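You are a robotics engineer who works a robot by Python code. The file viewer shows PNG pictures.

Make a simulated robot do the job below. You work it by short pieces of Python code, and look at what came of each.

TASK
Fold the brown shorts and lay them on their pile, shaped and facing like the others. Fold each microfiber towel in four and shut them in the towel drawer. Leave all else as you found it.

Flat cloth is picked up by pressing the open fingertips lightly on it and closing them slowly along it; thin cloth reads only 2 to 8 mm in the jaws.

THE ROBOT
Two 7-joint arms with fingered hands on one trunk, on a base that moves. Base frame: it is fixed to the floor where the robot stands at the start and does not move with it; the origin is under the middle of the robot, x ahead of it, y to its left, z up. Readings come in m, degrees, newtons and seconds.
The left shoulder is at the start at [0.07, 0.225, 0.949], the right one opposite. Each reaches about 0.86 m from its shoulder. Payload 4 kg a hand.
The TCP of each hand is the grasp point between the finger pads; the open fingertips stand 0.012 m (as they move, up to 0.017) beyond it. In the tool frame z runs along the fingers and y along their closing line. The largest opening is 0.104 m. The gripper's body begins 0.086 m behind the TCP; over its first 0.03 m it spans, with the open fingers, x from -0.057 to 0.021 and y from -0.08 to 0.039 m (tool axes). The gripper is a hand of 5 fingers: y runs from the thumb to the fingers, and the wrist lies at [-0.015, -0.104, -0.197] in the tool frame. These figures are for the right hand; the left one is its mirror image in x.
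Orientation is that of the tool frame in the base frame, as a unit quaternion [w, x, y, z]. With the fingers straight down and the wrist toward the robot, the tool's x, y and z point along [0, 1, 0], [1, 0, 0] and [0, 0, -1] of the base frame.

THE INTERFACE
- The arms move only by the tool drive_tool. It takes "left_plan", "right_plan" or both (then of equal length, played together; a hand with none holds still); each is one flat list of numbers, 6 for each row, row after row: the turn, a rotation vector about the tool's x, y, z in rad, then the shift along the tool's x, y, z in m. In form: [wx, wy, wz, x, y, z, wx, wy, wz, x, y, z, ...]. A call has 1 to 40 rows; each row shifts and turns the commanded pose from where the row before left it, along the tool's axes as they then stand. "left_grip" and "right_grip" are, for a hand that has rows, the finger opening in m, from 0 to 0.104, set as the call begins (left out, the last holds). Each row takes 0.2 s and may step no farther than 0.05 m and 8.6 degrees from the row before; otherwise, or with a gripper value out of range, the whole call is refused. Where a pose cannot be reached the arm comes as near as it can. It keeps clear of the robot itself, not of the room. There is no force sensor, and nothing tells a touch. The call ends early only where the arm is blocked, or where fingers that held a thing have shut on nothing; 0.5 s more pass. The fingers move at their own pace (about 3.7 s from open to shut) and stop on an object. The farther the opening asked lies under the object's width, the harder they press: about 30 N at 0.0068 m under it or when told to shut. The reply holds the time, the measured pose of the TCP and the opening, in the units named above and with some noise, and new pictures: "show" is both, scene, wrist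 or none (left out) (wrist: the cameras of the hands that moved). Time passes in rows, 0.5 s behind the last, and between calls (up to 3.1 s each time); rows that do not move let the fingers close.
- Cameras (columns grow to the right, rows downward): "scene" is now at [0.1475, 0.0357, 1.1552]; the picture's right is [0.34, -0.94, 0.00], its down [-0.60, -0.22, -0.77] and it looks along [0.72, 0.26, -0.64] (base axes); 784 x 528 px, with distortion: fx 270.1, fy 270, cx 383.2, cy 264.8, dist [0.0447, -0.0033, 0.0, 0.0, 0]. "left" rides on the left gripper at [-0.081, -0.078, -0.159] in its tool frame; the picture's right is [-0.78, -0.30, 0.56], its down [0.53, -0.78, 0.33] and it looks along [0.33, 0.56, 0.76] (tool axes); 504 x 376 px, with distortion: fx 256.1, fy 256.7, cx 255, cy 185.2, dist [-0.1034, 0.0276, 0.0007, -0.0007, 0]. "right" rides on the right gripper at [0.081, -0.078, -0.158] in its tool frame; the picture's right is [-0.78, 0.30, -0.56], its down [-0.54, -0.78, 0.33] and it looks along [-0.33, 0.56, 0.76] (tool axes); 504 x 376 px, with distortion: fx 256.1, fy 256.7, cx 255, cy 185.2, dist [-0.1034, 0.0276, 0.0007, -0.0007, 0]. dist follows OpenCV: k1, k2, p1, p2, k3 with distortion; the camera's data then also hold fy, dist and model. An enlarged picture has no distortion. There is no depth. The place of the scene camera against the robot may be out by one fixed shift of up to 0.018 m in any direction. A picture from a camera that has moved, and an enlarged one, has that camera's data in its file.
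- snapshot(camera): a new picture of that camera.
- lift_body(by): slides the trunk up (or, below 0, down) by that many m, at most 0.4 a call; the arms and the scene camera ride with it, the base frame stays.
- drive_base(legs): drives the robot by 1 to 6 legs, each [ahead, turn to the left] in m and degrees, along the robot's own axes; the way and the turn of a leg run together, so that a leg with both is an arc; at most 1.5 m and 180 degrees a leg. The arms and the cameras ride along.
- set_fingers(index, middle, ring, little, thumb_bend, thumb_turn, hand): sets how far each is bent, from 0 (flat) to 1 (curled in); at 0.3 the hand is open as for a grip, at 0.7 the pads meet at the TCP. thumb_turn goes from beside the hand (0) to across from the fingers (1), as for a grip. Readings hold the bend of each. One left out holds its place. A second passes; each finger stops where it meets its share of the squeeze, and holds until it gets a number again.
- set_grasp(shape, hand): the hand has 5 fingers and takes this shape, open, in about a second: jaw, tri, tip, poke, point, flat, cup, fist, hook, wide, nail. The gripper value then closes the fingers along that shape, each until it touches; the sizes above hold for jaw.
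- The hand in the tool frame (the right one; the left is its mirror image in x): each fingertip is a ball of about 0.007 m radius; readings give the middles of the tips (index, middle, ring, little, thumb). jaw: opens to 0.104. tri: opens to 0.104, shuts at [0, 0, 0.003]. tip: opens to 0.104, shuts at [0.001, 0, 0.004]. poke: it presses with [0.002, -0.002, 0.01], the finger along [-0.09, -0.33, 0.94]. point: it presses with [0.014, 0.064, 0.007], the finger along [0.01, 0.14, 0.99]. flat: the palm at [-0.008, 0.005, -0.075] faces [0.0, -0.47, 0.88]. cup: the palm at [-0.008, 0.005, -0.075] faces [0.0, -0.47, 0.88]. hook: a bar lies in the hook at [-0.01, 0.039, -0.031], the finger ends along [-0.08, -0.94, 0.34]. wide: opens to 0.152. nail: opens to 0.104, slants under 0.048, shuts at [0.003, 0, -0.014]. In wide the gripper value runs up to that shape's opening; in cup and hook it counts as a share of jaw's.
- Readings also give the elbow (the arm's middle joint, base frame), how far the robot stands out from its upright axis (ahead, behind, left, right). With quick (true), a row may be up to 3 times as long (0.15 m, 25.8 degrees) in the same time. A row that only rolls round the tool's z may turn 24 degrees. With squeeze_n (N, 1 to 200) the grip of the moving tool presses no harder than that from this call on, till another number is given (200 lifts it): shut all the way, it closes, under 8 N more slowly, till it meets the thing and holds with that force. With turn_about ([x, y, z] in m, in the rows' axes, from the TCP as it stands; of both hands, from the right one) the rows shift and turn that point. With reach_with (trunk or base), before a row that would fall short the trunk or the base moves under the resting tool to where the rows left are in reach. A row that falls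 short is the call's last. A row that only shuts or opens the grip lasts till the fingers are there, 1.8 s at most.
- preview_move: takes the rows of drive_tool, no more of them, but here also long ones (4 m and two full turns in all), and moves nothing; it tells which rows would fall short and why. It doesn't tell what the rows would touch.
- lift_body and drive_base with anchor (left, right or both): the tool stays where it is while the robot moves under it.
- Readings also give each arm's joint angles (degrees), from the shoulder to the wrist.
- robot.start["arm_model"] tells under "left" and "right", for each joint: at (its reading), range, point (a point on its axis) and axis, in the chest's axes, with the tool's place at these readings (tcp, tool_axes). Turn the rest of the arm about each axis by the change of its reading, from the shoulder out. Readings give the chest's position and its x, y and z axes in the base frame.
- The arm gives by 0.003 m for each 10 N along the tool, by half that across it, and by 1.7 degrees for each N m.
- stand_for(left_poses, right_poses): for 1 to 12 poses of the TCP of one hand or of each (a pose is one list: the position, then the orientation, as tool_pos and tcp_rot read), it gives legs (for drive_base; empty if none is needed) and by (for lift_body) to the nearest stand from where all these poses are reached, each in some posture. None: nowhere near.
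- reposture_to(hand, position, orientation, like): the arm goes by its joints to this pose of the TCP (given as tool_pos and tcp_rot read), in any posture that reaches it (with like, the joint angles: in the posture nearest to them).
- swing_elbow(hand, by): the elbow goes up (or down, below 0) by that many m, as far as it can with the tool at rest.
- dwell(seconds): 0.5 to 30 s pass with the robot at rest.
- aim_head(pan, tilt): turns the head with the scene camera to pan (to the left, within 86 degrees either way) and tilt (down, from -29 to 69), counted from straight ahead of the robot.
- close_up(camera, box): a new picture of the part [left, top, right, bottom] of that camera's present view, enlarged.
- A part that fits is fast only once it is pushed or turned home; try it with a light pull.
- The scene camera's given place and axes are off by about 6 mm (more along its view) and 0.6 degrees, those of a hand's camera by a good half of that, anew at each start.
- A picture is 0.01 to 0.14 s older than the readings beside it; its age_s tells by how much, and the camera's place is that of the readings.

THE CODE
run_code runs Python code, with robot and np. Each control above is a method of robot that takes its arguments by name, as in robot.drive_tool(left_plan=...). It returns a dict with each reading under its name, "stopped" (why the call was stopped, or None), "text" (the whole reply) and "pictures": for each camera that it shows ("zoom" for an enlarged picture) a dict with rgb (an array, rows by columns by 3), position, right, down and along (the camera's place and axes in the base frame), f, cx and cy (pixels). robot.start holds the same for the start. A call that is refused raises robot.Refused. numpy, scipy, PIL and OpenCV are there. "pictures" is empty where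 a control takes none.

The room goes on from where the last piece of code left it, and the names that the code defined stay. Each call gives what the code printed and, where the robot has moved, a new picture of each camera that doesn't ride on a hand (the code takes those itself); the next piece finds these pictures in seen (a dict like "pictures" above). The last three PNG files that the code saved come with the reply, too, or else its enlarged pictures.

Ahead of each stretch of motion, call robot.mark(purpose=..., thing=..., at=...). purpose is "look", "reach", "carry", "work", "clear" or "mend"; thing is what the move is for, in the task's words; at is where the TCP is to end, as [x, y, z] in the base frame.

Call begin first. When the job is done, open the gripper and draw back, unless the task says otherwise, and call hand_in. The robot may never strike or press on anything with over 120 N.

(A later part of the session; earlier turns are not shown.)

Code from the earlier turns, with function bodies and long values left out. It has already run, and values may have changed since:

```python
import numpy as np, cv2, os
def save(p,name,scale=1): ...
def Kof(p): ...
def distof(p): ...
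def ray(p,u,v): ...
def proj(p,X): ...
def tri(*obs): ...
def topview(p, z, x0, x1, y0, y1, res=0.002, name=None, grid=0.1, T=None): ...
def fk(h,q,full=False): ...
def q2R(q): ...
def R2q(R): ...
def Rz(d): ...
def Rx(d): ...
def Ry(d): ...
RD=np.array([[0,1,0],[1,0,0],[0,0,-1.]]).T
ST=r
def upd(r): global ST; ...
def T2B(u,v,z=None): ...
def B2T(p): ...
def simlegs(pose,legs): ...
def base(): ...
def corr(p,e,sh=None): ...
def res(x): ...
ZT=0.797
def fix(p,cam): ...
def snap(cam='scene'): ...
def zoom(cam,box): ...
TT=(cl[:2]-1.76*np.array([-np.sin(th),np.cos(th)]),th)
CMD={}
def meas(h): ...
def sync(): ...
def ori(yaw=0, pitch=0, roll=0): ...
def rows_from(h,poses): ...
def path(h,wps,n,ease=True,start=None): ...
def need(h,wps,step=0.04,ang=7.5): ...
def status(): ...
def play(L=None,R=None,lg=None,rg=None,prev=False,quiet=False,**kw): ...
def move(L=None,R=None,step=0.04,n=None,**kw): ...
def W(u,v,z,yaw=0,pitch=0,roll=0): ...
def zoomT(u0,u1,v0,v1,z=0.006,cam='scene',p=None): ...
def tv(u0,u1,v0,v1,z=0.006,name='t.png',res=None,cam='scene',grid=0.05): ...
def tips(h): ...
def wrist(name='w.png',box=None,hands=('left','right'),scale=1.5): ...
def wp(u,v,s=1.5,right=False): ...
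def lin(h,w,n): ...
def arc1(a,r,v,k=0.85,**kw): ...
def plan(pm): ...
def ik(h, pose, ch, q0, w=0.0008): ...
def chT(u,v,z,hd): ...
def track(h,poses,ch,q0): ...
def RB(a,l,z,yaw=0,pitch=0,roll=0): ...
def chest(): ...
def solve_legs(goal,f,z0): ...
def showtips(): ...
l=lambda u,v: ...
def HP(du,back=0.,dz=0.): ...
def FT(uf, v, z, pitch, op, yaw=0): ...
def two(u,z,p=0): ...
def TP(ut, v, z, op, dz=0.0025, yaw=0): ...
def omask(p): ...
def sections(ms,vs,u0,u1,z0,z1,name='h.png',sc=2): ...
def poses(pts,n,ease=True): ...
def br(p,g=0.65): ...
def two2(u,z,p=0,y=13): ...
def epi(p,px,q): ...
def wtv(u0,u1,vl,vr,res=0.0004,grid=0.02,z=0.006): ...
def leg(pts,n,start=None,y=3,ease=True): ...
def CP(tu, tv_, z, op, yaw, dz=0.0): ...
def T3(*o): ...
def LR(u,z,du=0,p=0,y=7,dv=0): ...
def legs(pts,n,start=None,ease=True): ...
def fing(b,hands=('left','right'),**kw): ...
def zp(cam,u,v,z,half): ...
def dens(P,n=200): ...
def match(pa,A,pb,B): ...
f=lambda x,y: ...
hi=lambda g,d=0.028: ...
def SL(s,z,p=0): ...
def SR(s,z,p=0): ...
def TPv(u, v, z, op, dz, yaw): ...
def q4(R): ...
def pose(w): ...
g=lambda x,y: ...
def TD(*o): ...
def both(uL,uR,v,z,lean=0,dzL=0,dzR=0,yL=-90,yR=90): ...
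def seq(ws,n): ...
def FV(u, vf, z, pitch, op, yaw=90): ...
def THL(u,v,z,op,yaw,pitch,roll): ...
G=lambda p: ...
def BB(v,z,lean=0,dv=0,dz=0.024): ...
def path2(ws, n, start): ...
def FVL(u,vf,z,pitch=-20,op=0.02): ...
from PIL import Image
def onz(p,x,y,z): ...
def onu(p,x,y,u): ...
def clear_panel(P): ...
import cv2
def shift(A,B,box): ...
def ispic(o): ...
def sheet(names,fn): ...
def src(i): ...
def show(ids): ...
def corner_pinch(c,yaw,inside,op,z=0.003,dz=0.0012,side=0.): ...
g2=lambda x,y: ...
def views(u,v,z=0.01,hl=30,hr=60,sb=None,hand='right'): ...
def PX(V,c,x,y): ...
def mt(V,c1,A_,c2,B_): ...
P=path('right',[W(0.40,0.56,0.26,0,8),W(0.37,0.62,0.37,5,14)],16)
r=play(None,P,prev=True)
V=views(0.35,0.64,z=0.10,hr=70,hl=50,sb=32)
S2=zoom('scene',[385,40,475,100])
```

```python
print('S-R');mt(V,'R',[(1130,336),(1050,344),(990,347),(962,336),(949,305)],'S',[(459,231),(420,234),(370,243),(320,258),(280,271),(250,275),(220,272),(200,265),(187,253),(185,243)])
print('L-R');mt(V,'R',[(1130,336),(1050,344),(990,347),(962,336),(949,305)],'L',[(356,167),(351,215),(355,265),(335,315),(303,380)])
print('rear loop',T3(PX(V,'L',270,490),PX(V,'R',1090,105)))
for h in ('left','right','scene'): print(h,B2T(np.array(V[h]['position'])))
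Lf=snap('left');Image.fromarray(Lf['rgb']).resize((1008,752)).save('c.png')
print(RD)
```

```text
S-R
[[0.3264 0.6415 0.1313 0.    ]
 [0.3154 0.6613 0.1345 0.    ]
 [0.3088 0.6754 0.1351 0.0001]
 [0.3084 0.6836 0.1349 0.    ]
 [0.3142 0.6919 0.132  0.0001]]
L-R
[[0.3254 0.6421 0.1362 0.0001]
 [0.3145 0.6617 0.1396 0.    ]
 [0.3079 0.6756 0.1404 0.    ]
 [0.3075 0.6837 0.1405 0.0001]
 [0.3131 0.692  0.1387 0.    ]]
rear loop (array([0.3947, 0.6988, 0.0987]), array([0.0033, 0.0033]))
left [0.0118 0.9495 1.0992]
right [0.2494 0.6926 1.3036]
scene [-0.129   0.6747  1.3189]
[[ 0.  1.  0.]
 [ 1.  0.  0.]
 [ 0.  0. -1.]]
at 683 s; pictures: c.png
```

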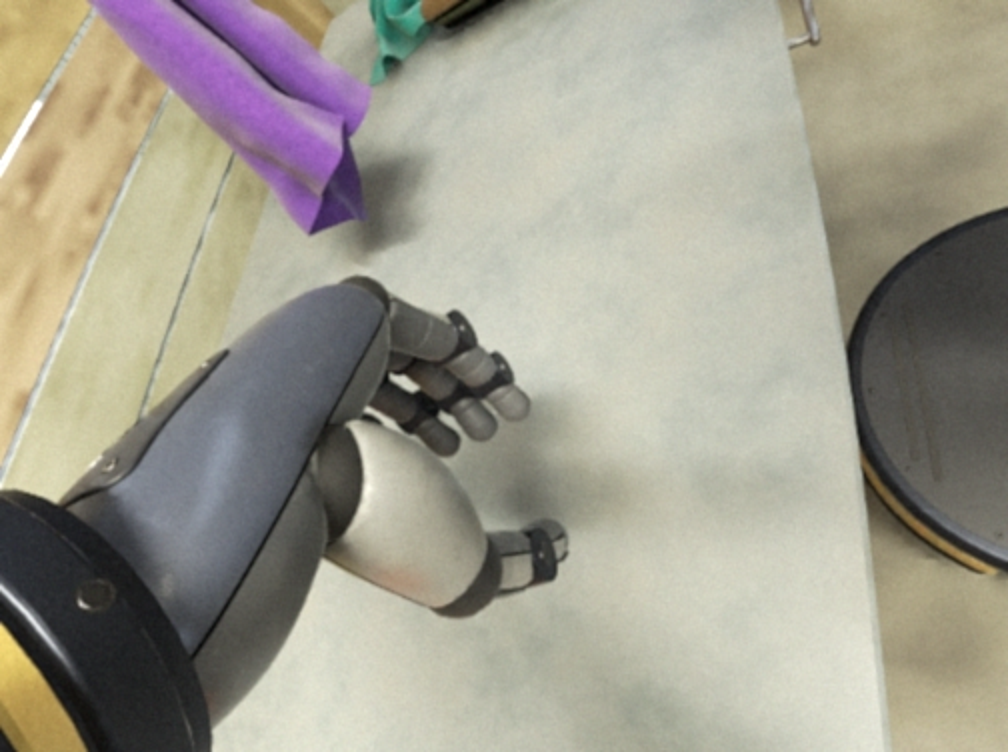

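```python
gL=W(0.329,0.670,0.158,18,0,-58)
def back(g,d): return (g[0]-g[1][:,2]*d,g[1])
pre=back(gL,0.06)
P=path('left',[W(0.22,0.84,0.20,-15,0,-32),pre],16)
r=play(P+path('left',[gL],5,start=pre),None,prev=True)
if 'every row is in reach' in r['text']:
    robot.mark(purpose='reach',thing='purple microfiber towel',at=[float(x) for x in gL[0]])
    play(P,None,lg=0.056);showtips()
    V=views(0.33,0.68,z=0.15,hr=90,hl=70,sb=40)
```

```text
every row is in reach
left fingertips at the last pose, as now bent (base frame): [[0.917, 0.671, 0.958], [0.913, 0.679, 0.944], [0.908, 0.69, 0.932], [0.902, 0.707, 0.925], [0.865, 0.65, 0.954]]
Traceback (most recent call last):
  File "code296", line 8, in <module>
    play(P,None,lg=0.056);showtips()
    ~~~~^^^^^^^^^^^^^^^^^
  File "code15", line 38, in play
    r=upd(robot.drive_tool(**a,**kw))
          ~~~~~~~~~~~~~~~~^^^^^^^^^^
Refused: row 7 steps farther than a row can; nothing moved
at 683 s; pictures: scene
```

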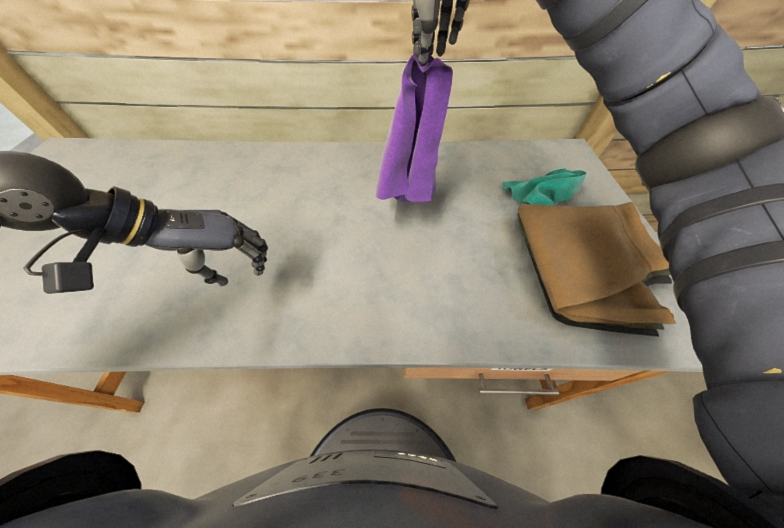

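```python
wl=[W(0.22,0.84,0.20,-15,0,-32),pre]
P=path('left',wl,need('left',wl));print(len(P))
r=play(P+path('left',[gL],5,start=pre),None,prev=True)
if 'every row is in reach' in r['text']:
    play(P,None,lg=0.056);showtips()
    V=views(0.33,0.68,z=0.15,hr=90,hl=70,sb=40)
```

```text
20
every row is in reach
left fingertips at the last pose, as now bent (base frame): [[0.917, 0.671, 0.958], [0.913, 0.679, 0.944], [0.908, 0.691, 0.932], [0.902, 0.708, 0.925], [0.866, 0.65, 0.954]]
left T [0.3131 0.7188 0.9873] err [-0.0002  0.0004  0.0005] ang 0.3 open 0.0549 bend [0.49, 0.48, 0.49, 0.49, 0.5, 1.0] q [64.9, 47.1, -71.9, 120.3, 26.6, -50.1, 124.2] elb [0.0328 1.1352 1.042 ]
right T [0.3695 0.6202 1.1672] err [-0.0005  0.0002  0.0002] ang 0.3 open 0.0 bend [0.7, 0.7, 0.72, 0.72, 0.7, 1.0] q [90.3, 19.9, -54.1, 92.4, 45.0, -97.9, 49.1] elb [0.1302 0.3594 1.151 ]
t 687.4 stopped None base [-0.2555  0.681   1.1375] hdg -0.3
left [[0.3482 0.7232 0.186 ]
 [0.3459 0.732  0.1715]
 [0.3413 0.7433 0.1597]
 [0.2796 0.7056 0.1821]] [[-0.0058, 0.0347, 0.0044], [0.0113, 0.0353, 0.0043], [0.0278, 0.0344, 0.0001], [0.0423, 0.0366, -0.0119], [-0.0001, -0.0359, 0.0024]]
right [[0.3747 0.6269 0.3607]
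 [0.3753 0.6103 0.3605]
 [0.3719 0.5924 0.3636]
 [0.3609 0.6193 0.3583]] [[0.0062, 0.005, 0.0038], [-0.0104, 0.0041, 0.0039], [-0.028, 0.0001, -0.0003], [-0.043, 0.0019, -0.0121], [-0.0002, -0.0096, 0.0026]]
at 688 s; pictures: scene, a.png, b.png
```

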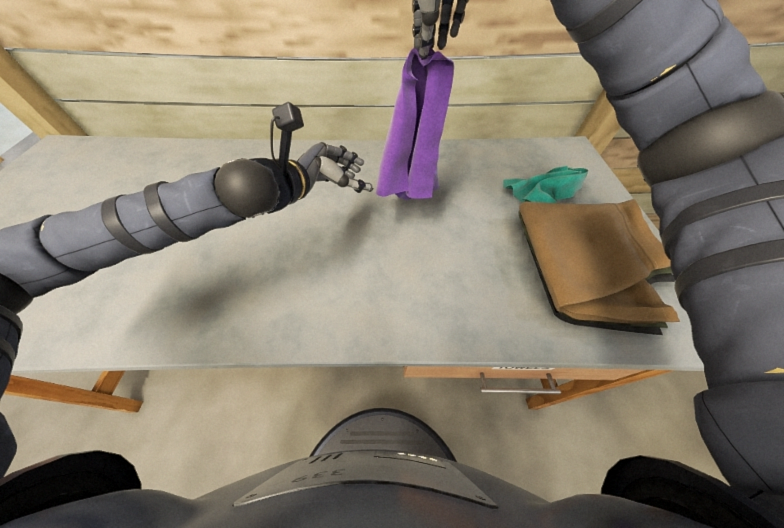

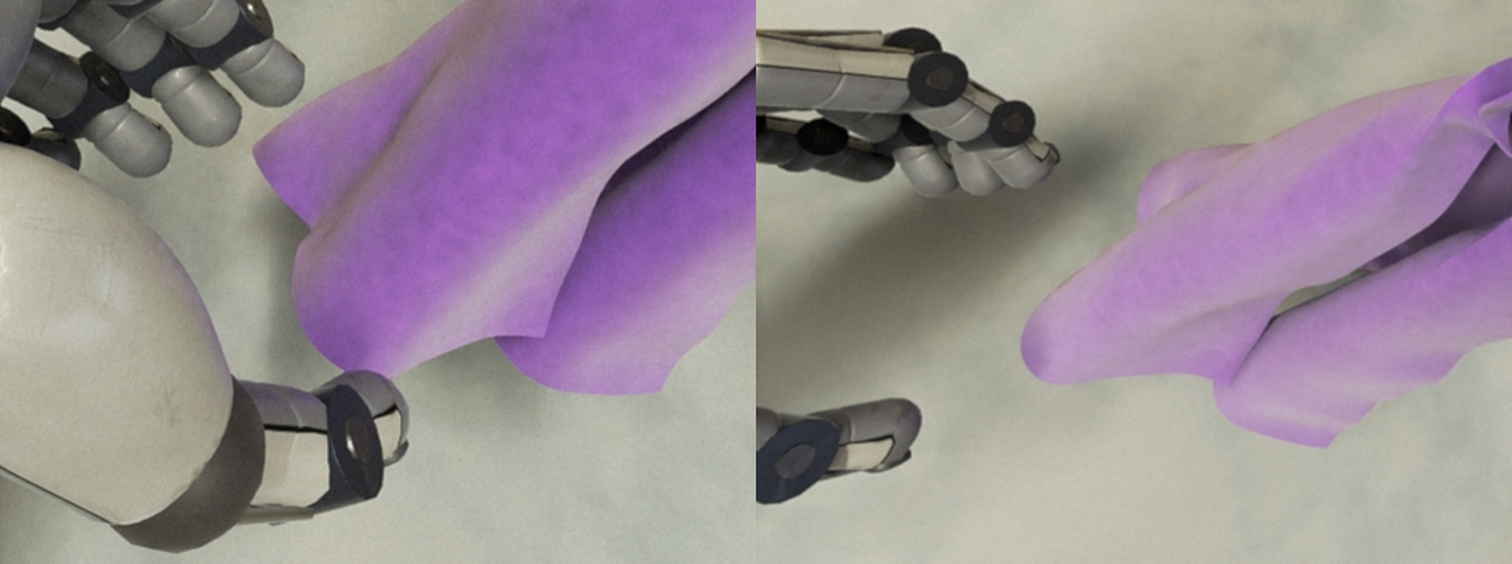

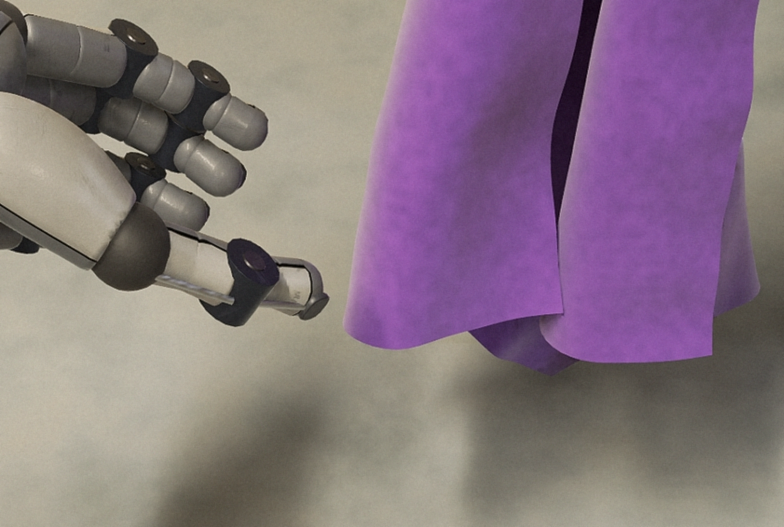

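```python
print('C2',T3(PX(V,'L',545,337),PX(V,'R',1230,384),PX(V,'S',562,314)))
mt(V,'R',[(1160,374),(1100,380),(1055,383),(1030,372),(1021,345)],'L',[(545,337),(490,338),(440,355),(395,375),(350,372),(310,345),(294,300),(297,255),(312,230)])
def overlay(V,pts):
    ims={}
    for c in V:
        im=V[c]['rgb'].copy()
        for X,col in pts:
            d=(X-V[c]['position'])@V[c]['along'];x,y=proj(V[c],X)[0]
            cv2.circle(im,(int(round(x)),int(round(y))),max(2,int(0.007*V[c]['f']/d)),col,1,cv2.LINE_AA)
        ims[c]=im
    Image.fromarray(np.hstack([ims['left'],ims['right']])).resize((1512,564),Image.LANCZOS).save('a.png');Image.fromarray(ims['scene']).save('b.png')
def tipsat(h,g): return [(g[0]+g[1]@np.array(t),(255,255,0) if i<4 else (0,255,0)) for i,t in enumerate(ST[h+'_fingertips'])]
overlay(V,tipsat('left',gL)+[(gL[0],(255,0,0))])
```

```text
C2 (array([0.3296, 0.6239, 0.1346]), array([0.0022, 0.0013, 0.0031]))
[[0.3268 0.6459 0.1234 0.    ]
 [0.3177 0.6627 0.1242 0.    ]
 [0.309  0.6756 0.1413 0.    ]
 [0.3091 0.6841 0.1401 0.    ]
 [0.3151 0.6917 0.1371 0.0001]]
at 688 s; pictures: a.png, b.png
```

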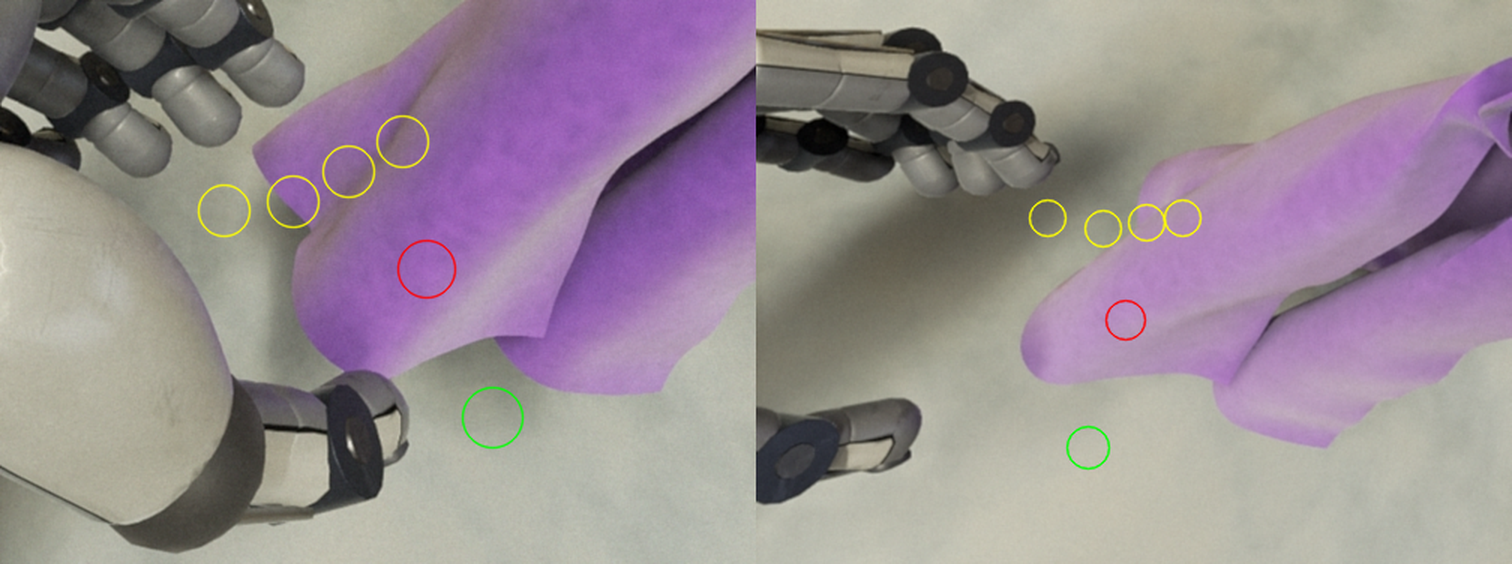

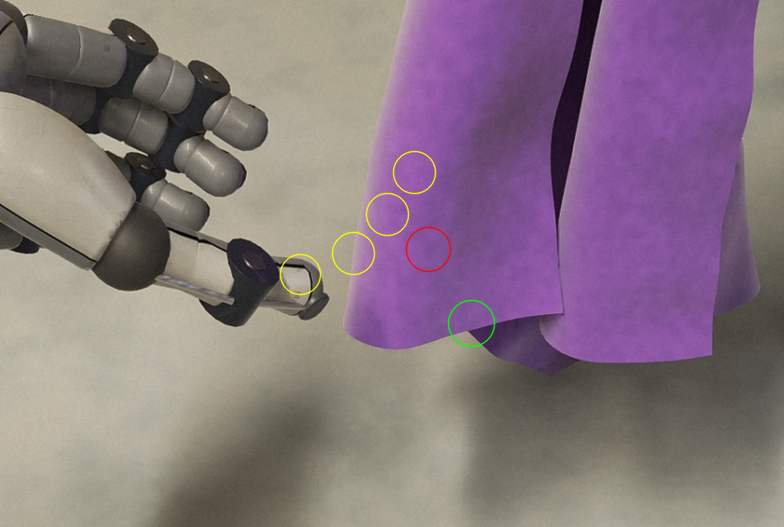

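```python
gL=W(0.329,0.667,0.157,20,0,-58)
play(path('left',[gL],5),None,quiet=True)
play([gL]*9,None,lg=0.003);showtips()
V=views(0.33,0.67,z=0.15,hr=60,hl=70,sb=32)
```

```text
left T [0.3292 0.6673 0.9547] err [0.0002 0.0003 0.0007] ang 0.3 open 0.0 bend [0.7, 0.7, 0.72, 0.72, 0.68, 1.0] q [61.5, 36.0, -73.6, 113.5, 17.0, -54.0, 128.3] elb [0.0609 1.0847 1.012 ]
right T [0.3692 0.6205 1.1673] err [-0.0008  0.0005  0.0003] ang 0.3 open 0.0 bend [0.7, 0.7, 0.72, 0.72, 0.7, 1.0] q [90.0, 20.0, -54.2, 92.6, 44.9, -97.8, 49.3] elb [0.13   0.3584 1.151 ]
t 692.9 stopped None base [-0.2557  0.6811  1.1397] hdg -0.3
left [[0.3361 0.6619 0.154 ]
 [0.3334 0.6713 0.1392]
 [0.3233 0.681  0.1264]
 [0.3205 0.6614 0.149 ]] [[-0.0067, 0.0046, 0.0046], [0.011, 0.0053, 0.004], [0.0285, -0.0008, 0.0001], [0.0417, 0.0018, -0.0121], [0.0001, -0.0102, 0.003]]
right [[0.3744 0.6272 0.3608]
 [0.3751 0.6105 0.3606]
 [0.3717 0.5926 0.3637]
 [0.3606 0.6195 0.3584]] [[0.0062, 0.005, 0.0038], [-0.0104, 0.0041, 0.0039], [-0.028, 0.0001, -0.0003], [-0.043, 0.0019, -0.0121], [-0.0002, -0.0096, 0.0026]]
at 694 s; pictures: scene, a.png, b.png
```

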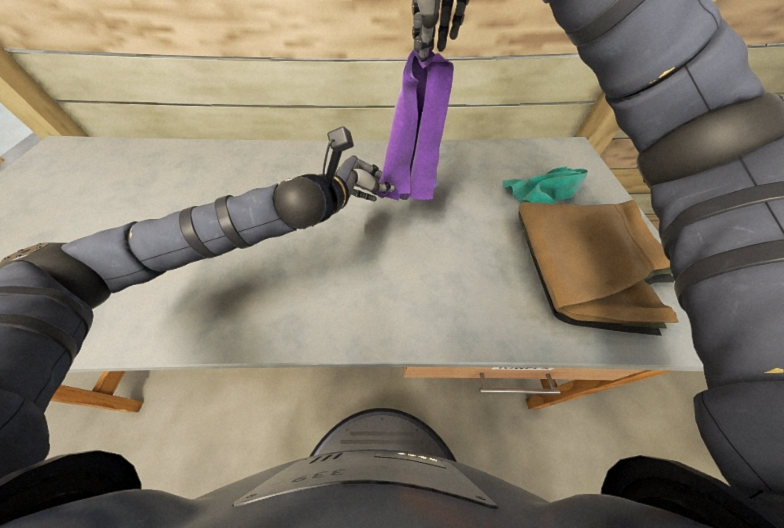

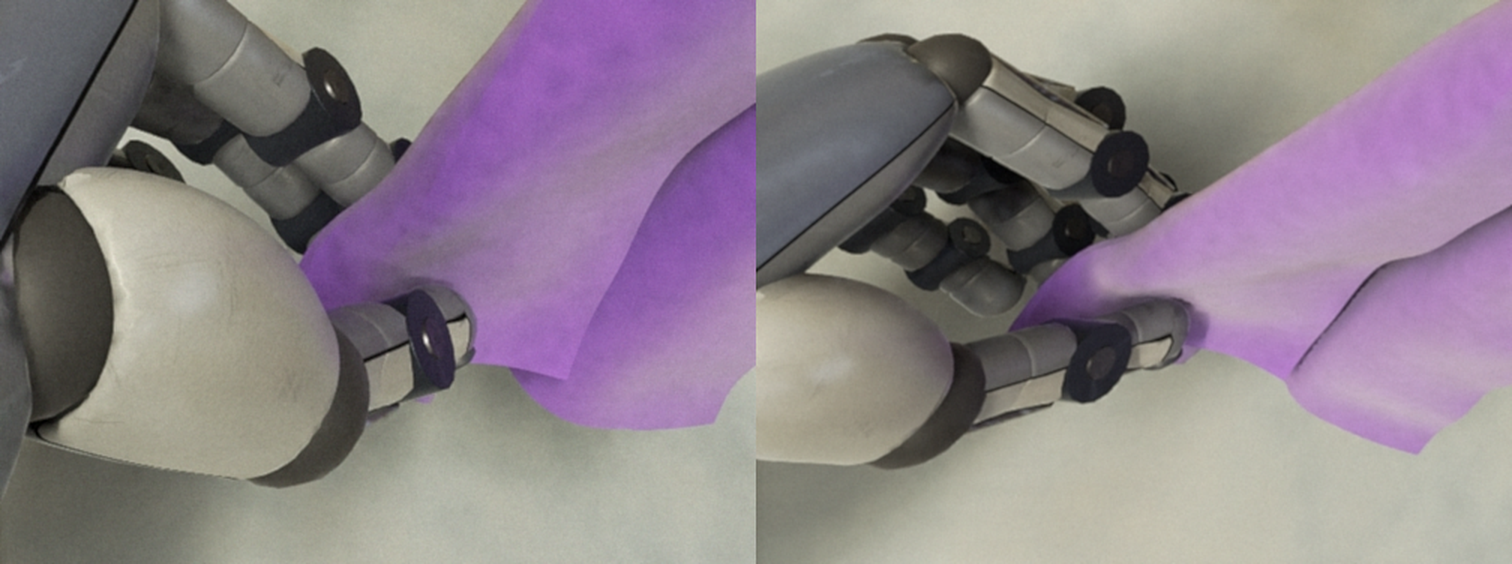

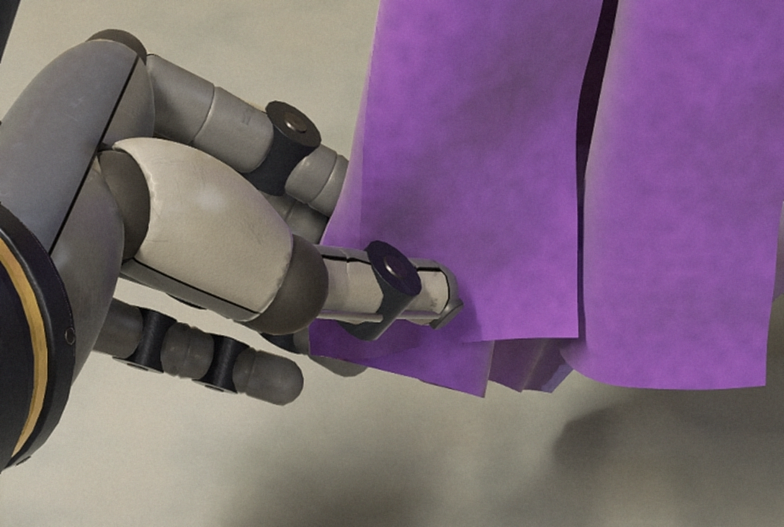

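```python
def chord(Rp,a,d,du=0): return (Rp[0]+du,Rp[1]+d*np.sin(np.radians(a)),Rp[2]-d*np.cos(np.radians(a)))
R1=(0.335,0.605,0.355);R2=(0.29,0.59,0.335);R3=(0.25,0.58,0.315)
ws=[(W(*chord(R1,33,0.222,-0.025),13,0,-42),W(*R1,5,11,6)),(W(*chord(R2,55,0.228,-0.01),6,0,-27),W(*R2,4,7,12)),(W(*chord(R3,76,0.232),0,3,-12),W(*R3,3,4,18))]
Lp,Rp=path2(ws,18,(CMD['left'],CMD['right']))
r=play(Lp,Rp,prev=True)
if 'every row is in reach' in r['text']:
    robot.mark(purpose='work',thing='purple microfiber towel',at=[float(x) for x in Rp[-1][0]])
    play(Lp,Rp);showtips()
    V=views(0.25,0.69,z=0.17,hr=150,hl=150,sb=100)
```

```text
every row is in reach
left fingertips at the last pose, as now bent (base frame): [[0.798, 0.782, 1.054], [0.797, 0.798, 1.05], [0.788, 0.815, 1.05], [0.787, 0.831, 1.059], [0.781, 0.785, 1.053]]
right fingertips at the last pose, as now bent (base frame): [[0.827, 0.572, 1.111], [0.83, 0.556, 1.105], [0.829, 0.538, 1.104], [0.834, 0.521, 1.11], [0.813, 0.563, 1.109]]
left T [0.2492 0.8054 1.0564] err [-0.0008  0.0003  0.0005] ang 0.2 open 0.0 bend [0.7, 0.7, 0.72, 0.72, 0.68, 1.0] q [97.5, 50.3, -78.2, 123.2, 68.2, -80.6, 78.0] elb [0.0376 1.1477 1.172 ]
right T [0.2488 0.5805 1.1124] err [-0.0012  0.0005  0.0004] ang 0.1 open 0.0 bend [0.7, 0.71, 0.72, 0.72, 0.7, 1.0] q [76.2, 37.3, -42.4, 119.5, 63.7, -99.4, 67.6] elb [0.0805 0.2676 1.089 ]
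t 698.0 stopped None base [-0.2559  0.6811  1.1388] hdg -0.3
left [[0.254  0.7979 0.2495]
 [0.2548 0.8153 0.2465]
 [0.2486 0.8333 0.2463]
 [0.2391 0.8048 0.2489]] [[-0.0067, 0.0046, 0.0046], [0.011, 0.0053, 0.004], [0.0285, -0.0008, 0.0001], [0.0417, 0.0018, -0.0121], [0.0001, -0.0102, 0.003]]
right [[0.2535 0.5878 0.3071]
 [0.2538 0.572  0.3018]
 [0.2509 0.5538 0.3001]
 [0.2394 0.5806 0.3052]] [[0.0062, 0.005, 0.0038], [-0.0104, 0.0041, 0.0039], [-0.028, 0.0001, -0.0003], [-0.043, 0.0019, -0.0121], [-0.0002, -0.0096, 0.0026]]
at 700 s; pictures: scene, a.png, b.png
```

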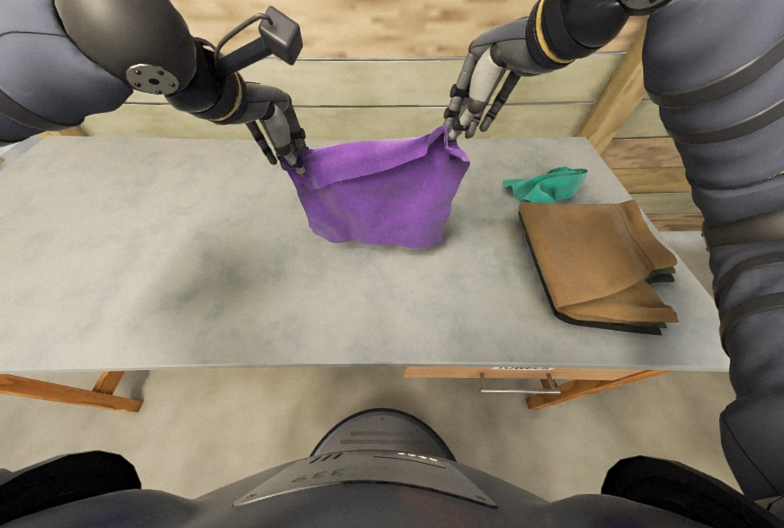

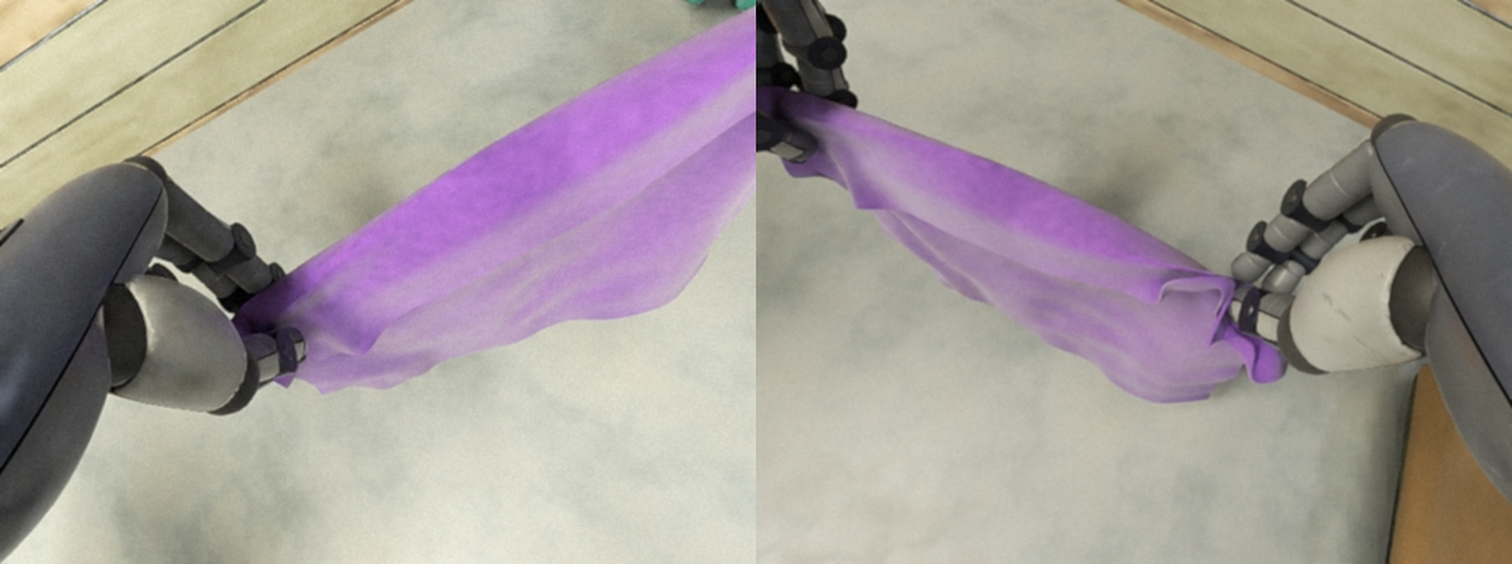

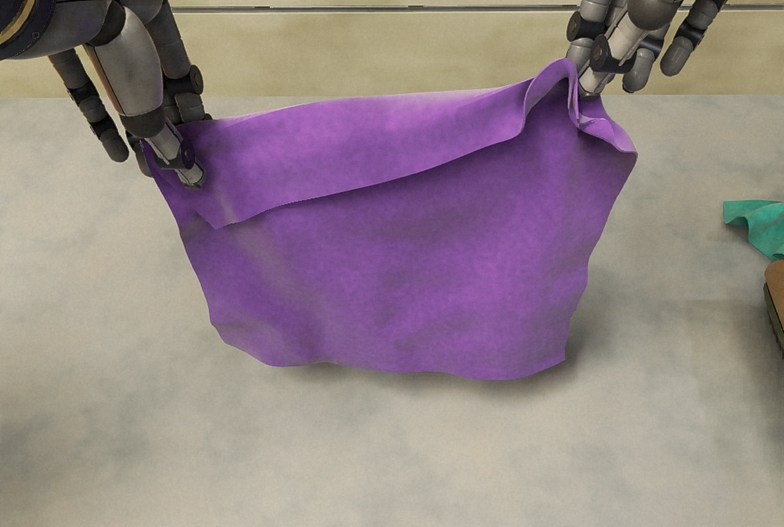

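```python
print('C4',T3(PX(V,'S',565,360),PX(V,'R',1207,398),PX(V,'L',707,255)))
print('C2',T3(PX(V,'S',214,229),PX(V,'R',857,207),PX(V,'L',365,353)))
print('C3?',T3(PX(V,'S',222,342),PX(V,'L',322,393)),T3(PX(V,'S',212,322),PX(V,'L',322,393)))
mt(V,'S',[(270,365),(330,365),(390,375),(450,376),(510,380)],'L',[(322,393),(345,387),(390,386),(430,375),(450,360),(500,345),(560,323),(640,313),(680,293),(707,255)])
mt(V,'S',[(300,205),(400,180),(500,142)],'R',[(857,207),(900,212),(980,240),(1060,265),(1120,288),(1160,303)])
V2=views(0.25,0.59,z=0.29,hr=70,hl=45,sb=25)
```

```text
C4 (array([0.2538, 0.5509, 0.0618]), array([0.0006, 0.0035, 0.0036]))
C2 (array([0.2328, 0.7901, 0.2143]), array([0.0114, 0.0027, 0.0091]))
C3? (array([0.268 , 0.8382, 0.0661]), array([0.0036, 0.0036])) (array([0.257 , 0.8332, 0.1021]), array([0.0004, 0.0004]))
[[0.2588 0.7968 0.0478 0.0003]
 [0.253  0.7444 0.0554 0.0004]
 [0.2531 0.6952 0.0423 0.0002]
 [0.2473 0.6453 0.0483 0.0001]
 [0.2333 0.5979 0.061  0.    ]]
[[0.2395 0.7464 0.2268 0.0001]
 [0.2412 0.6838 0.2439 0.0001]
 [0.2357 0.627  0.2733 0.    ]]
at 700 s; pictures: a.png, b.png
```

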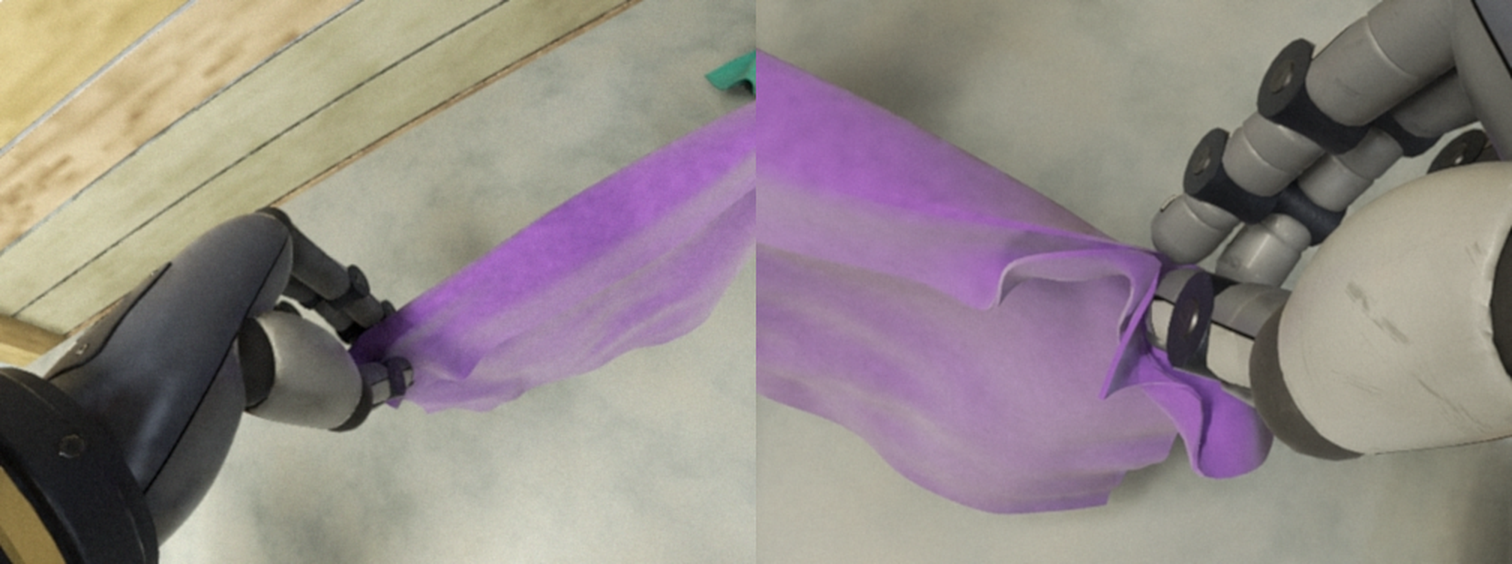

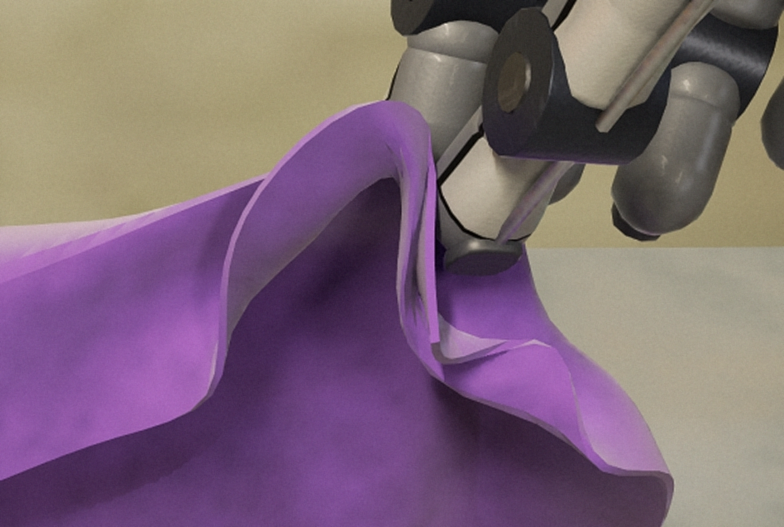

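```python
vL,vR=0.815,0.590
def pr(u,zR,p=0,du=0,dz=0.056,rl=-8,rr=12): return (W(u+du,vL,zR-dz,0,p,rl),W(u,vR,zR,3,p,rr))
A_=path2([pr(0.39,0.305,6),pr(0.485,0.272,8)],10,(CMD['left'],CMD['right']))
B_=path2([pr(0.468,0.243,7),pr(0.43,0.21,5),pr(0.36,0.15,-2),pr(0.305,0.108,-10,0.005,0.048,-4,7),pr(0.262,0.062,-14,0.035,0.008,0,3)],20,(A_[0][-1],A_[1][-1]))
Lp,Rp=A_[0]+B_[0],A_[1]+B_[1]
print(max(np.linalg.norm(a[0]-b[0]) for a,b in zip(Lp,Rp)))
r=play(Lp,Rp,prev=True)
if 'every row is in reach' in r['text']:
    robot.mark(purpose='work',thing='purple microfiber towel',at=[float(x) for x in Rp[-1][0]])
    play(Lp,Rp);showtips()
    V=views(0.33,0.70,z=0.02,hr=150,hl=150,sb=62)
```

```text
0.23208442249253564
every row is in reach
left fingertips at the last pose, as now bent (base frame): [[0.842, 0.799, 0.846], [0.84, 0.816, 0.846], [0.833, 0.832, 0.851], [0.836, 0.846, 0.863], [0.826, 0.802, 0.851]]
right fingertips at the last pose, as now bent (base frame): [[0.836, 0.583, 0.854], [0.839, 0.566, 0.854], [0.839, 0.548, 0.858], [0.846, 0.534, 0.868], [0.823, 0.574, 0.859]]
left T [0.2969 0.8159 0.851 ] err [-0.0001  0.0009 -0.    ] ang 0.4 open 0.0 bend [0.7, 0.7, 0.72, 0.72, 0.68, 1.0] q [81.7, 38.4, -91.5, 100.5, 61.0, -74.5, 66.6] elb [0.0817 1.0959 1.099 ]
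right T [0.2604 0.5905 0.8588] err [-0.0016  0.0005 -0.0002] ang 0.3 open 0.0 bend [0.7, 0.71, 0.72, 0.72, 0.7, 1.0] q [58.5, 32.0, -62.1, 107.3, 47.6, -92.4, 60.5] elb [0.0654 0.296  0.996 ]
t 706.5 stopped None base [-0.2557  0.6812  1.1388] hdg -0.3
left [[0.3003 0.8092 0.0415]
 [0.3003 0.8271 0.042 ]
 [0.296  0.8444 0.047 ]
 [0.2862 0.816  0.0465]] [[-0.0067, 0.0046, 0.0046], [0.0112, 0.0046, 0.004], [0.0285, -0.0008, 0.0001], [0.0417, 0.0018, -0.0121], [0.0001, -0.0102, 0.003]]
right [[0.2641 0.5971 0.0503]
 [0.2639 0.5794 0.0492]
 [0.2617 0.5626 0.0535]
 [0.2505 0.5899 0.0546]] [[0.0062, 0.005, 0.0038], [-0.0115, 0.0041, 0.0041], [-0.028, 0.0001, -0.0003], [-0.043, 0.0019, -0.0121], [-0.0002, -0.0096, 0.0026]]
at 707 s; pictures: scene, a.png, b.png
```

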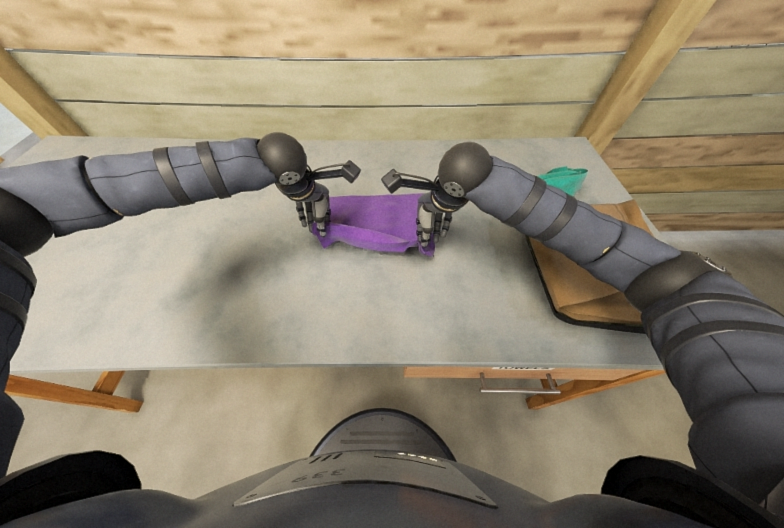

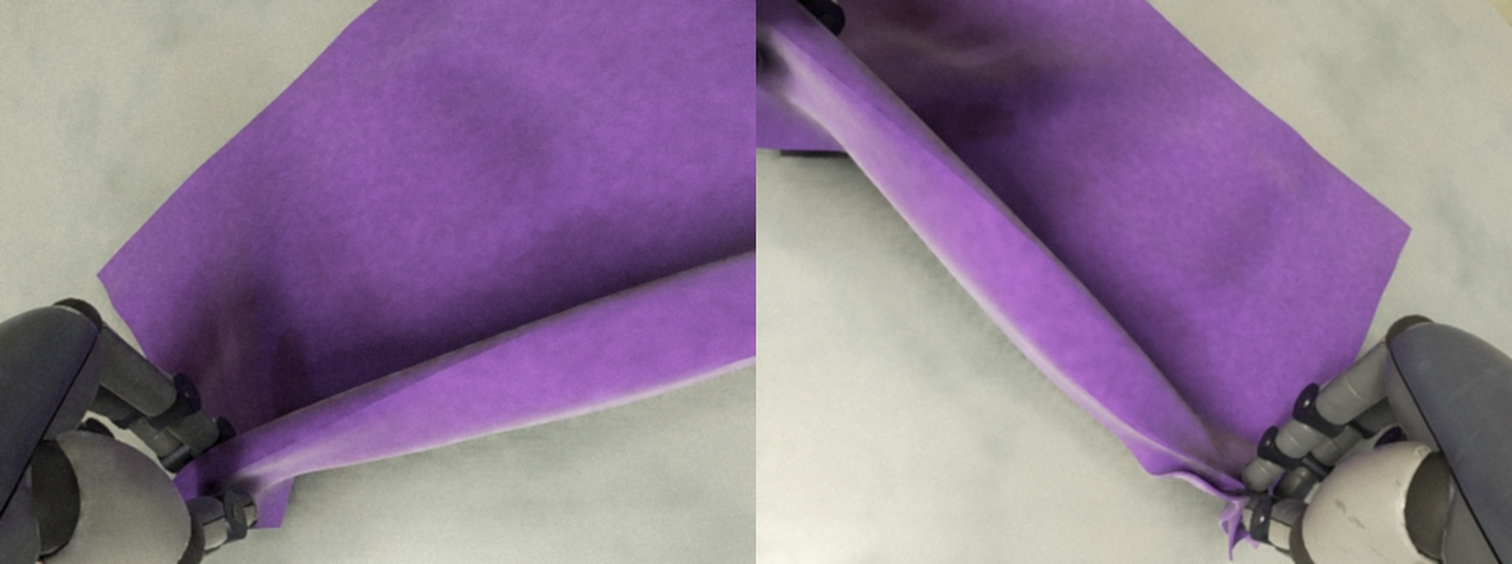

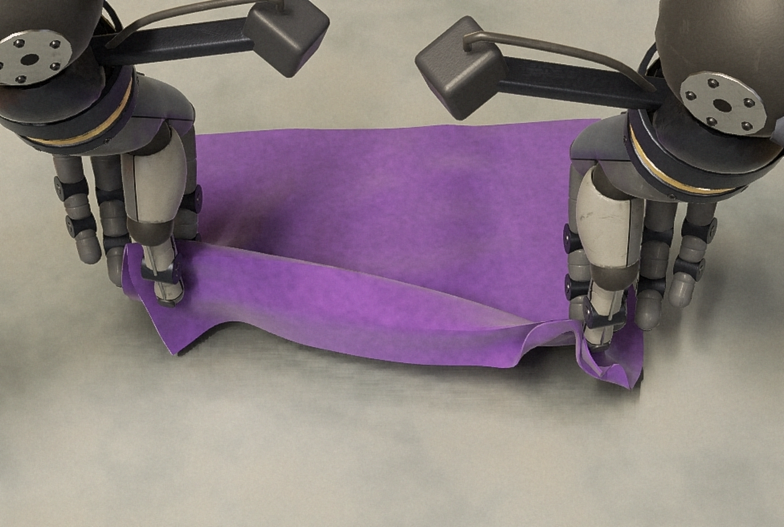

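```python
ws=[(W(0.299,vL,0.036,0,-13),W(0.263,vR,0.040,3,-13,2)),(W(0.318,vL,0.023,0,-7),W(0.280,vR,0.025,3,-7,0))]
Lp,Rp=path2(ws,7,(CMD['left'],CMD['right']))
play(Lp,Rp);showtips()
V=views(0.28,0.70,z=0.02,hr=150,hl=150,sb=55)
```

```text
left T [0.3181 0.8155 0.8206] err [0.0001 0.0005 0.0006] ang 0.2 open 0.0 bend [0.7, 0.7, 0.72, 0.72, 0.68, 1.0] q [77.9, 37.9, -93.1, 99.5, 50.1, -69.0, 70.4] elb [0.0803 1.093  1.08  ]
right T [0.2791 0.5901 0.8223] err [-0.0009  0.0001  0.0003] ang 0.2 open 0.0 bend [0.7, 0.71, 0.72, 0.72, 0.7, 1.0] q [56.4, 31.8, -67.5, 106.2, 36.7, -86.3, 61.8] elb [0.0596 0.2978 0.984 ]
t 708.5 stopped None base [-0.2557  0.6811  1.1384] hdg -0.3
left [[0.3221 0.8088 0.0115]
 [0.3222 0.8267 0.0121]
 [0.3173 0.844  0.0166]
 [0.3076 0.8156 0.0148]] [[-0.0067, 0.0046, 0.0046], [0.0112, 0.0046, 0.004], [0.0285, -0.0008, 0.0001], [0.0417, 0.0018, -0.0121], [0.0001, -0.0102, 0.003]]
right [[0.2833 0.5965 0.0139]
 [0.2832 0.5788 0.0138]
 [0.2807 0.5622 0.0187]
 [0.2693 0.5894 0.0169]] [[0.0062, 0.005, 0.0038], [-0.0115, 0.0041, 0.0041], [-0.028, 0.0001, -0.0003], [-0.043, 0.0019, -0.0121], [-0.0002, -0.0096, 0.0026]]
at 709 s; pictures: scene, a.png, b.png
```

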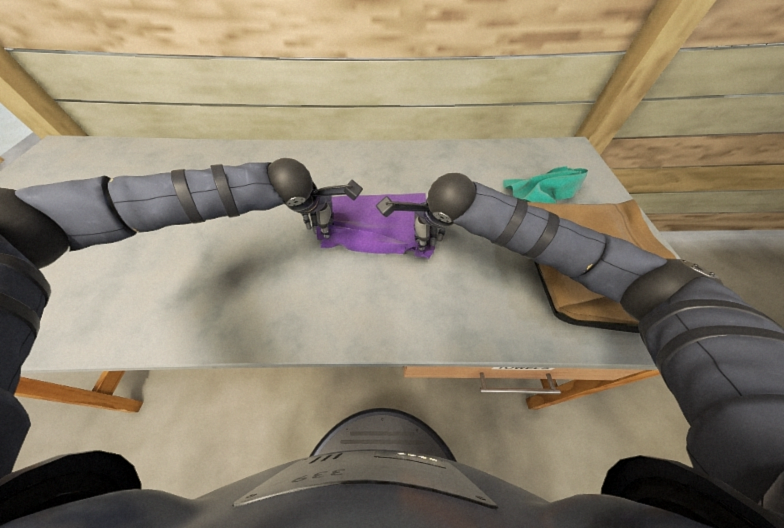

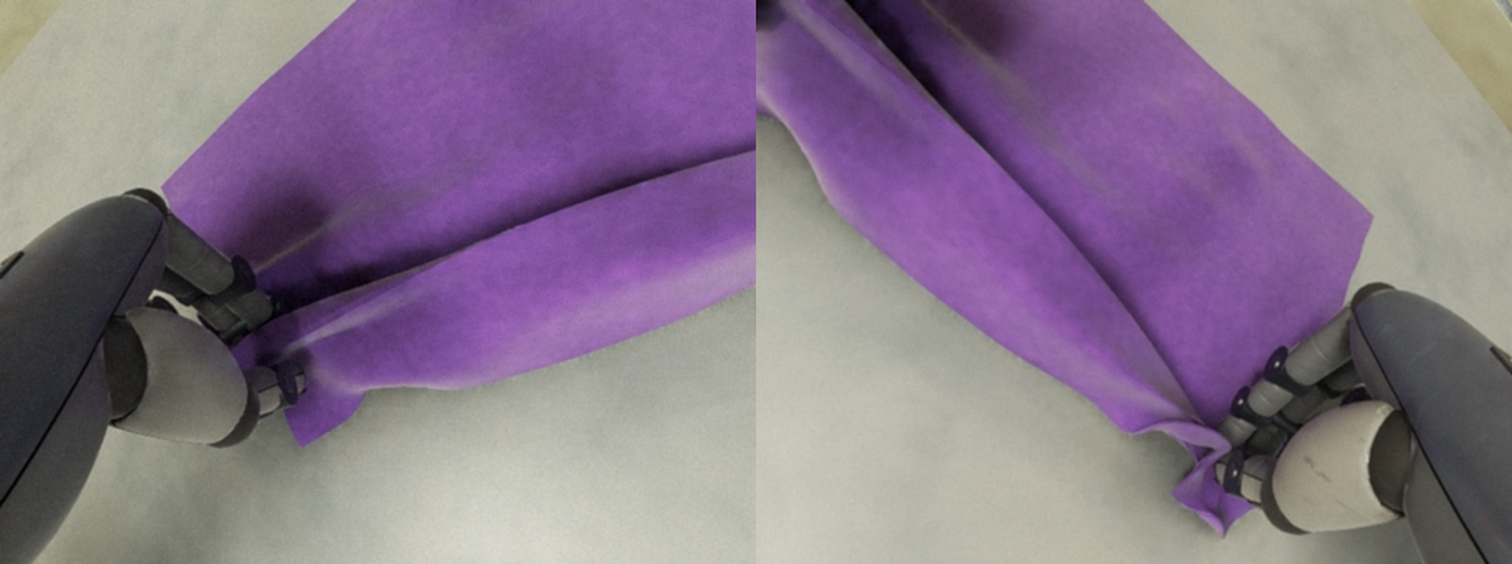

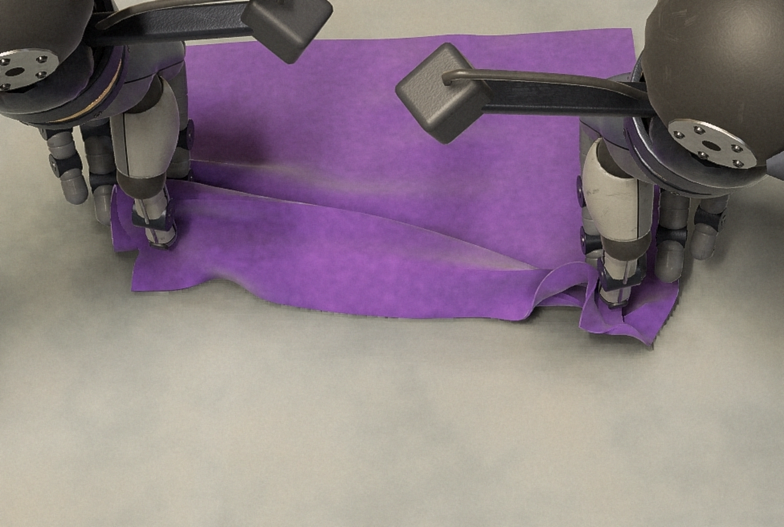

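```python
a=W(0.308,vL,0.026,0,-2);b=W(0.272,vR,0.027,3,-2)
play(lin('left',a,5),lin('right',b,5),lg=0.036,rg=0.032);showtips()
V=views(0.28,0.70,z=0.02,hr=150,hl=150,sb=55)
def wtv2(u0,u1,vl,vr,name='c.png',z=0.006,res=0.0003,grid=0.02):
    ims=[]
    for cam,vv in (('left',vl),('right',vr)):
        Z=zoomT(u0,u1,vv[0],vv[1],z,cam);ims.append(topview(Z,ZT+z,u0,u1,vv[0],vv[1],res,None,T=TT,grid=grid))
    Image.fromarray(np.hstack(ims)).save(name)
wtv2(0.20,0.38,(0.70,0.90),(0.52,0.72))
```

```text
left T [0.3078 0.8161 0.823 ] err [-0.0002  0.0011 -0.    ] ang 0.2 open 0.0357 bend [0.56, 0.56, 0.56, 0.56, 0.56, 1.0] q [77.3, 40.2, -94.6, 105.7, 42.4, -69.1, 76.5] elb [0.0718 1.1044 1.08  ]
right T [0.2712 0.5906 0.8236] err [-0.0008  0.0006 -0.0004] ang 0.1 open 0.0301 bend [0.57, 0.58, 0.57, 0.58, 0.59, 1.0] q [54.4, 33.6, -68.5, 111.2, 30.8, -85.4, 65.1] elb [0.0503 0.2891 0.979 ]
t 710.2 stopped None base [-0.2557  0.6811  1.1392] hdg -0.3
left [[0.3327 0.8099 0.0145]
 [0.333  0.8275 0.015 ]
 [0.3325 0.8438 0.0186]
 [0.2824 0.8162 0.017 ]] [[-0.0063, 0.025, 0.0037], [0.0113, 0.0253, 0.0032], [0.0276, 0.0247, -0.0004], [0.042, 0.0284, -0.0121], [0.0001, -0.0253, 0.0028]]
right [[0.2936 0.5974 0.0145]
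 [0.2942 0.5812 0.0151]
 [0.2962 0.5653 0.0178]
 [0.2472 0.5897 0.0171]] [[0.0057, 0.0229, 0.0043], [-0.0105, 0.0227, 0.0037], [-0.0265, 0.0238, 0.001], [-0.0435, 0.0256, -0.012], [0.0004, -0.0239, 0.0033]]
at 710 s; pictures: scene, a.png, b.png, c.png
```

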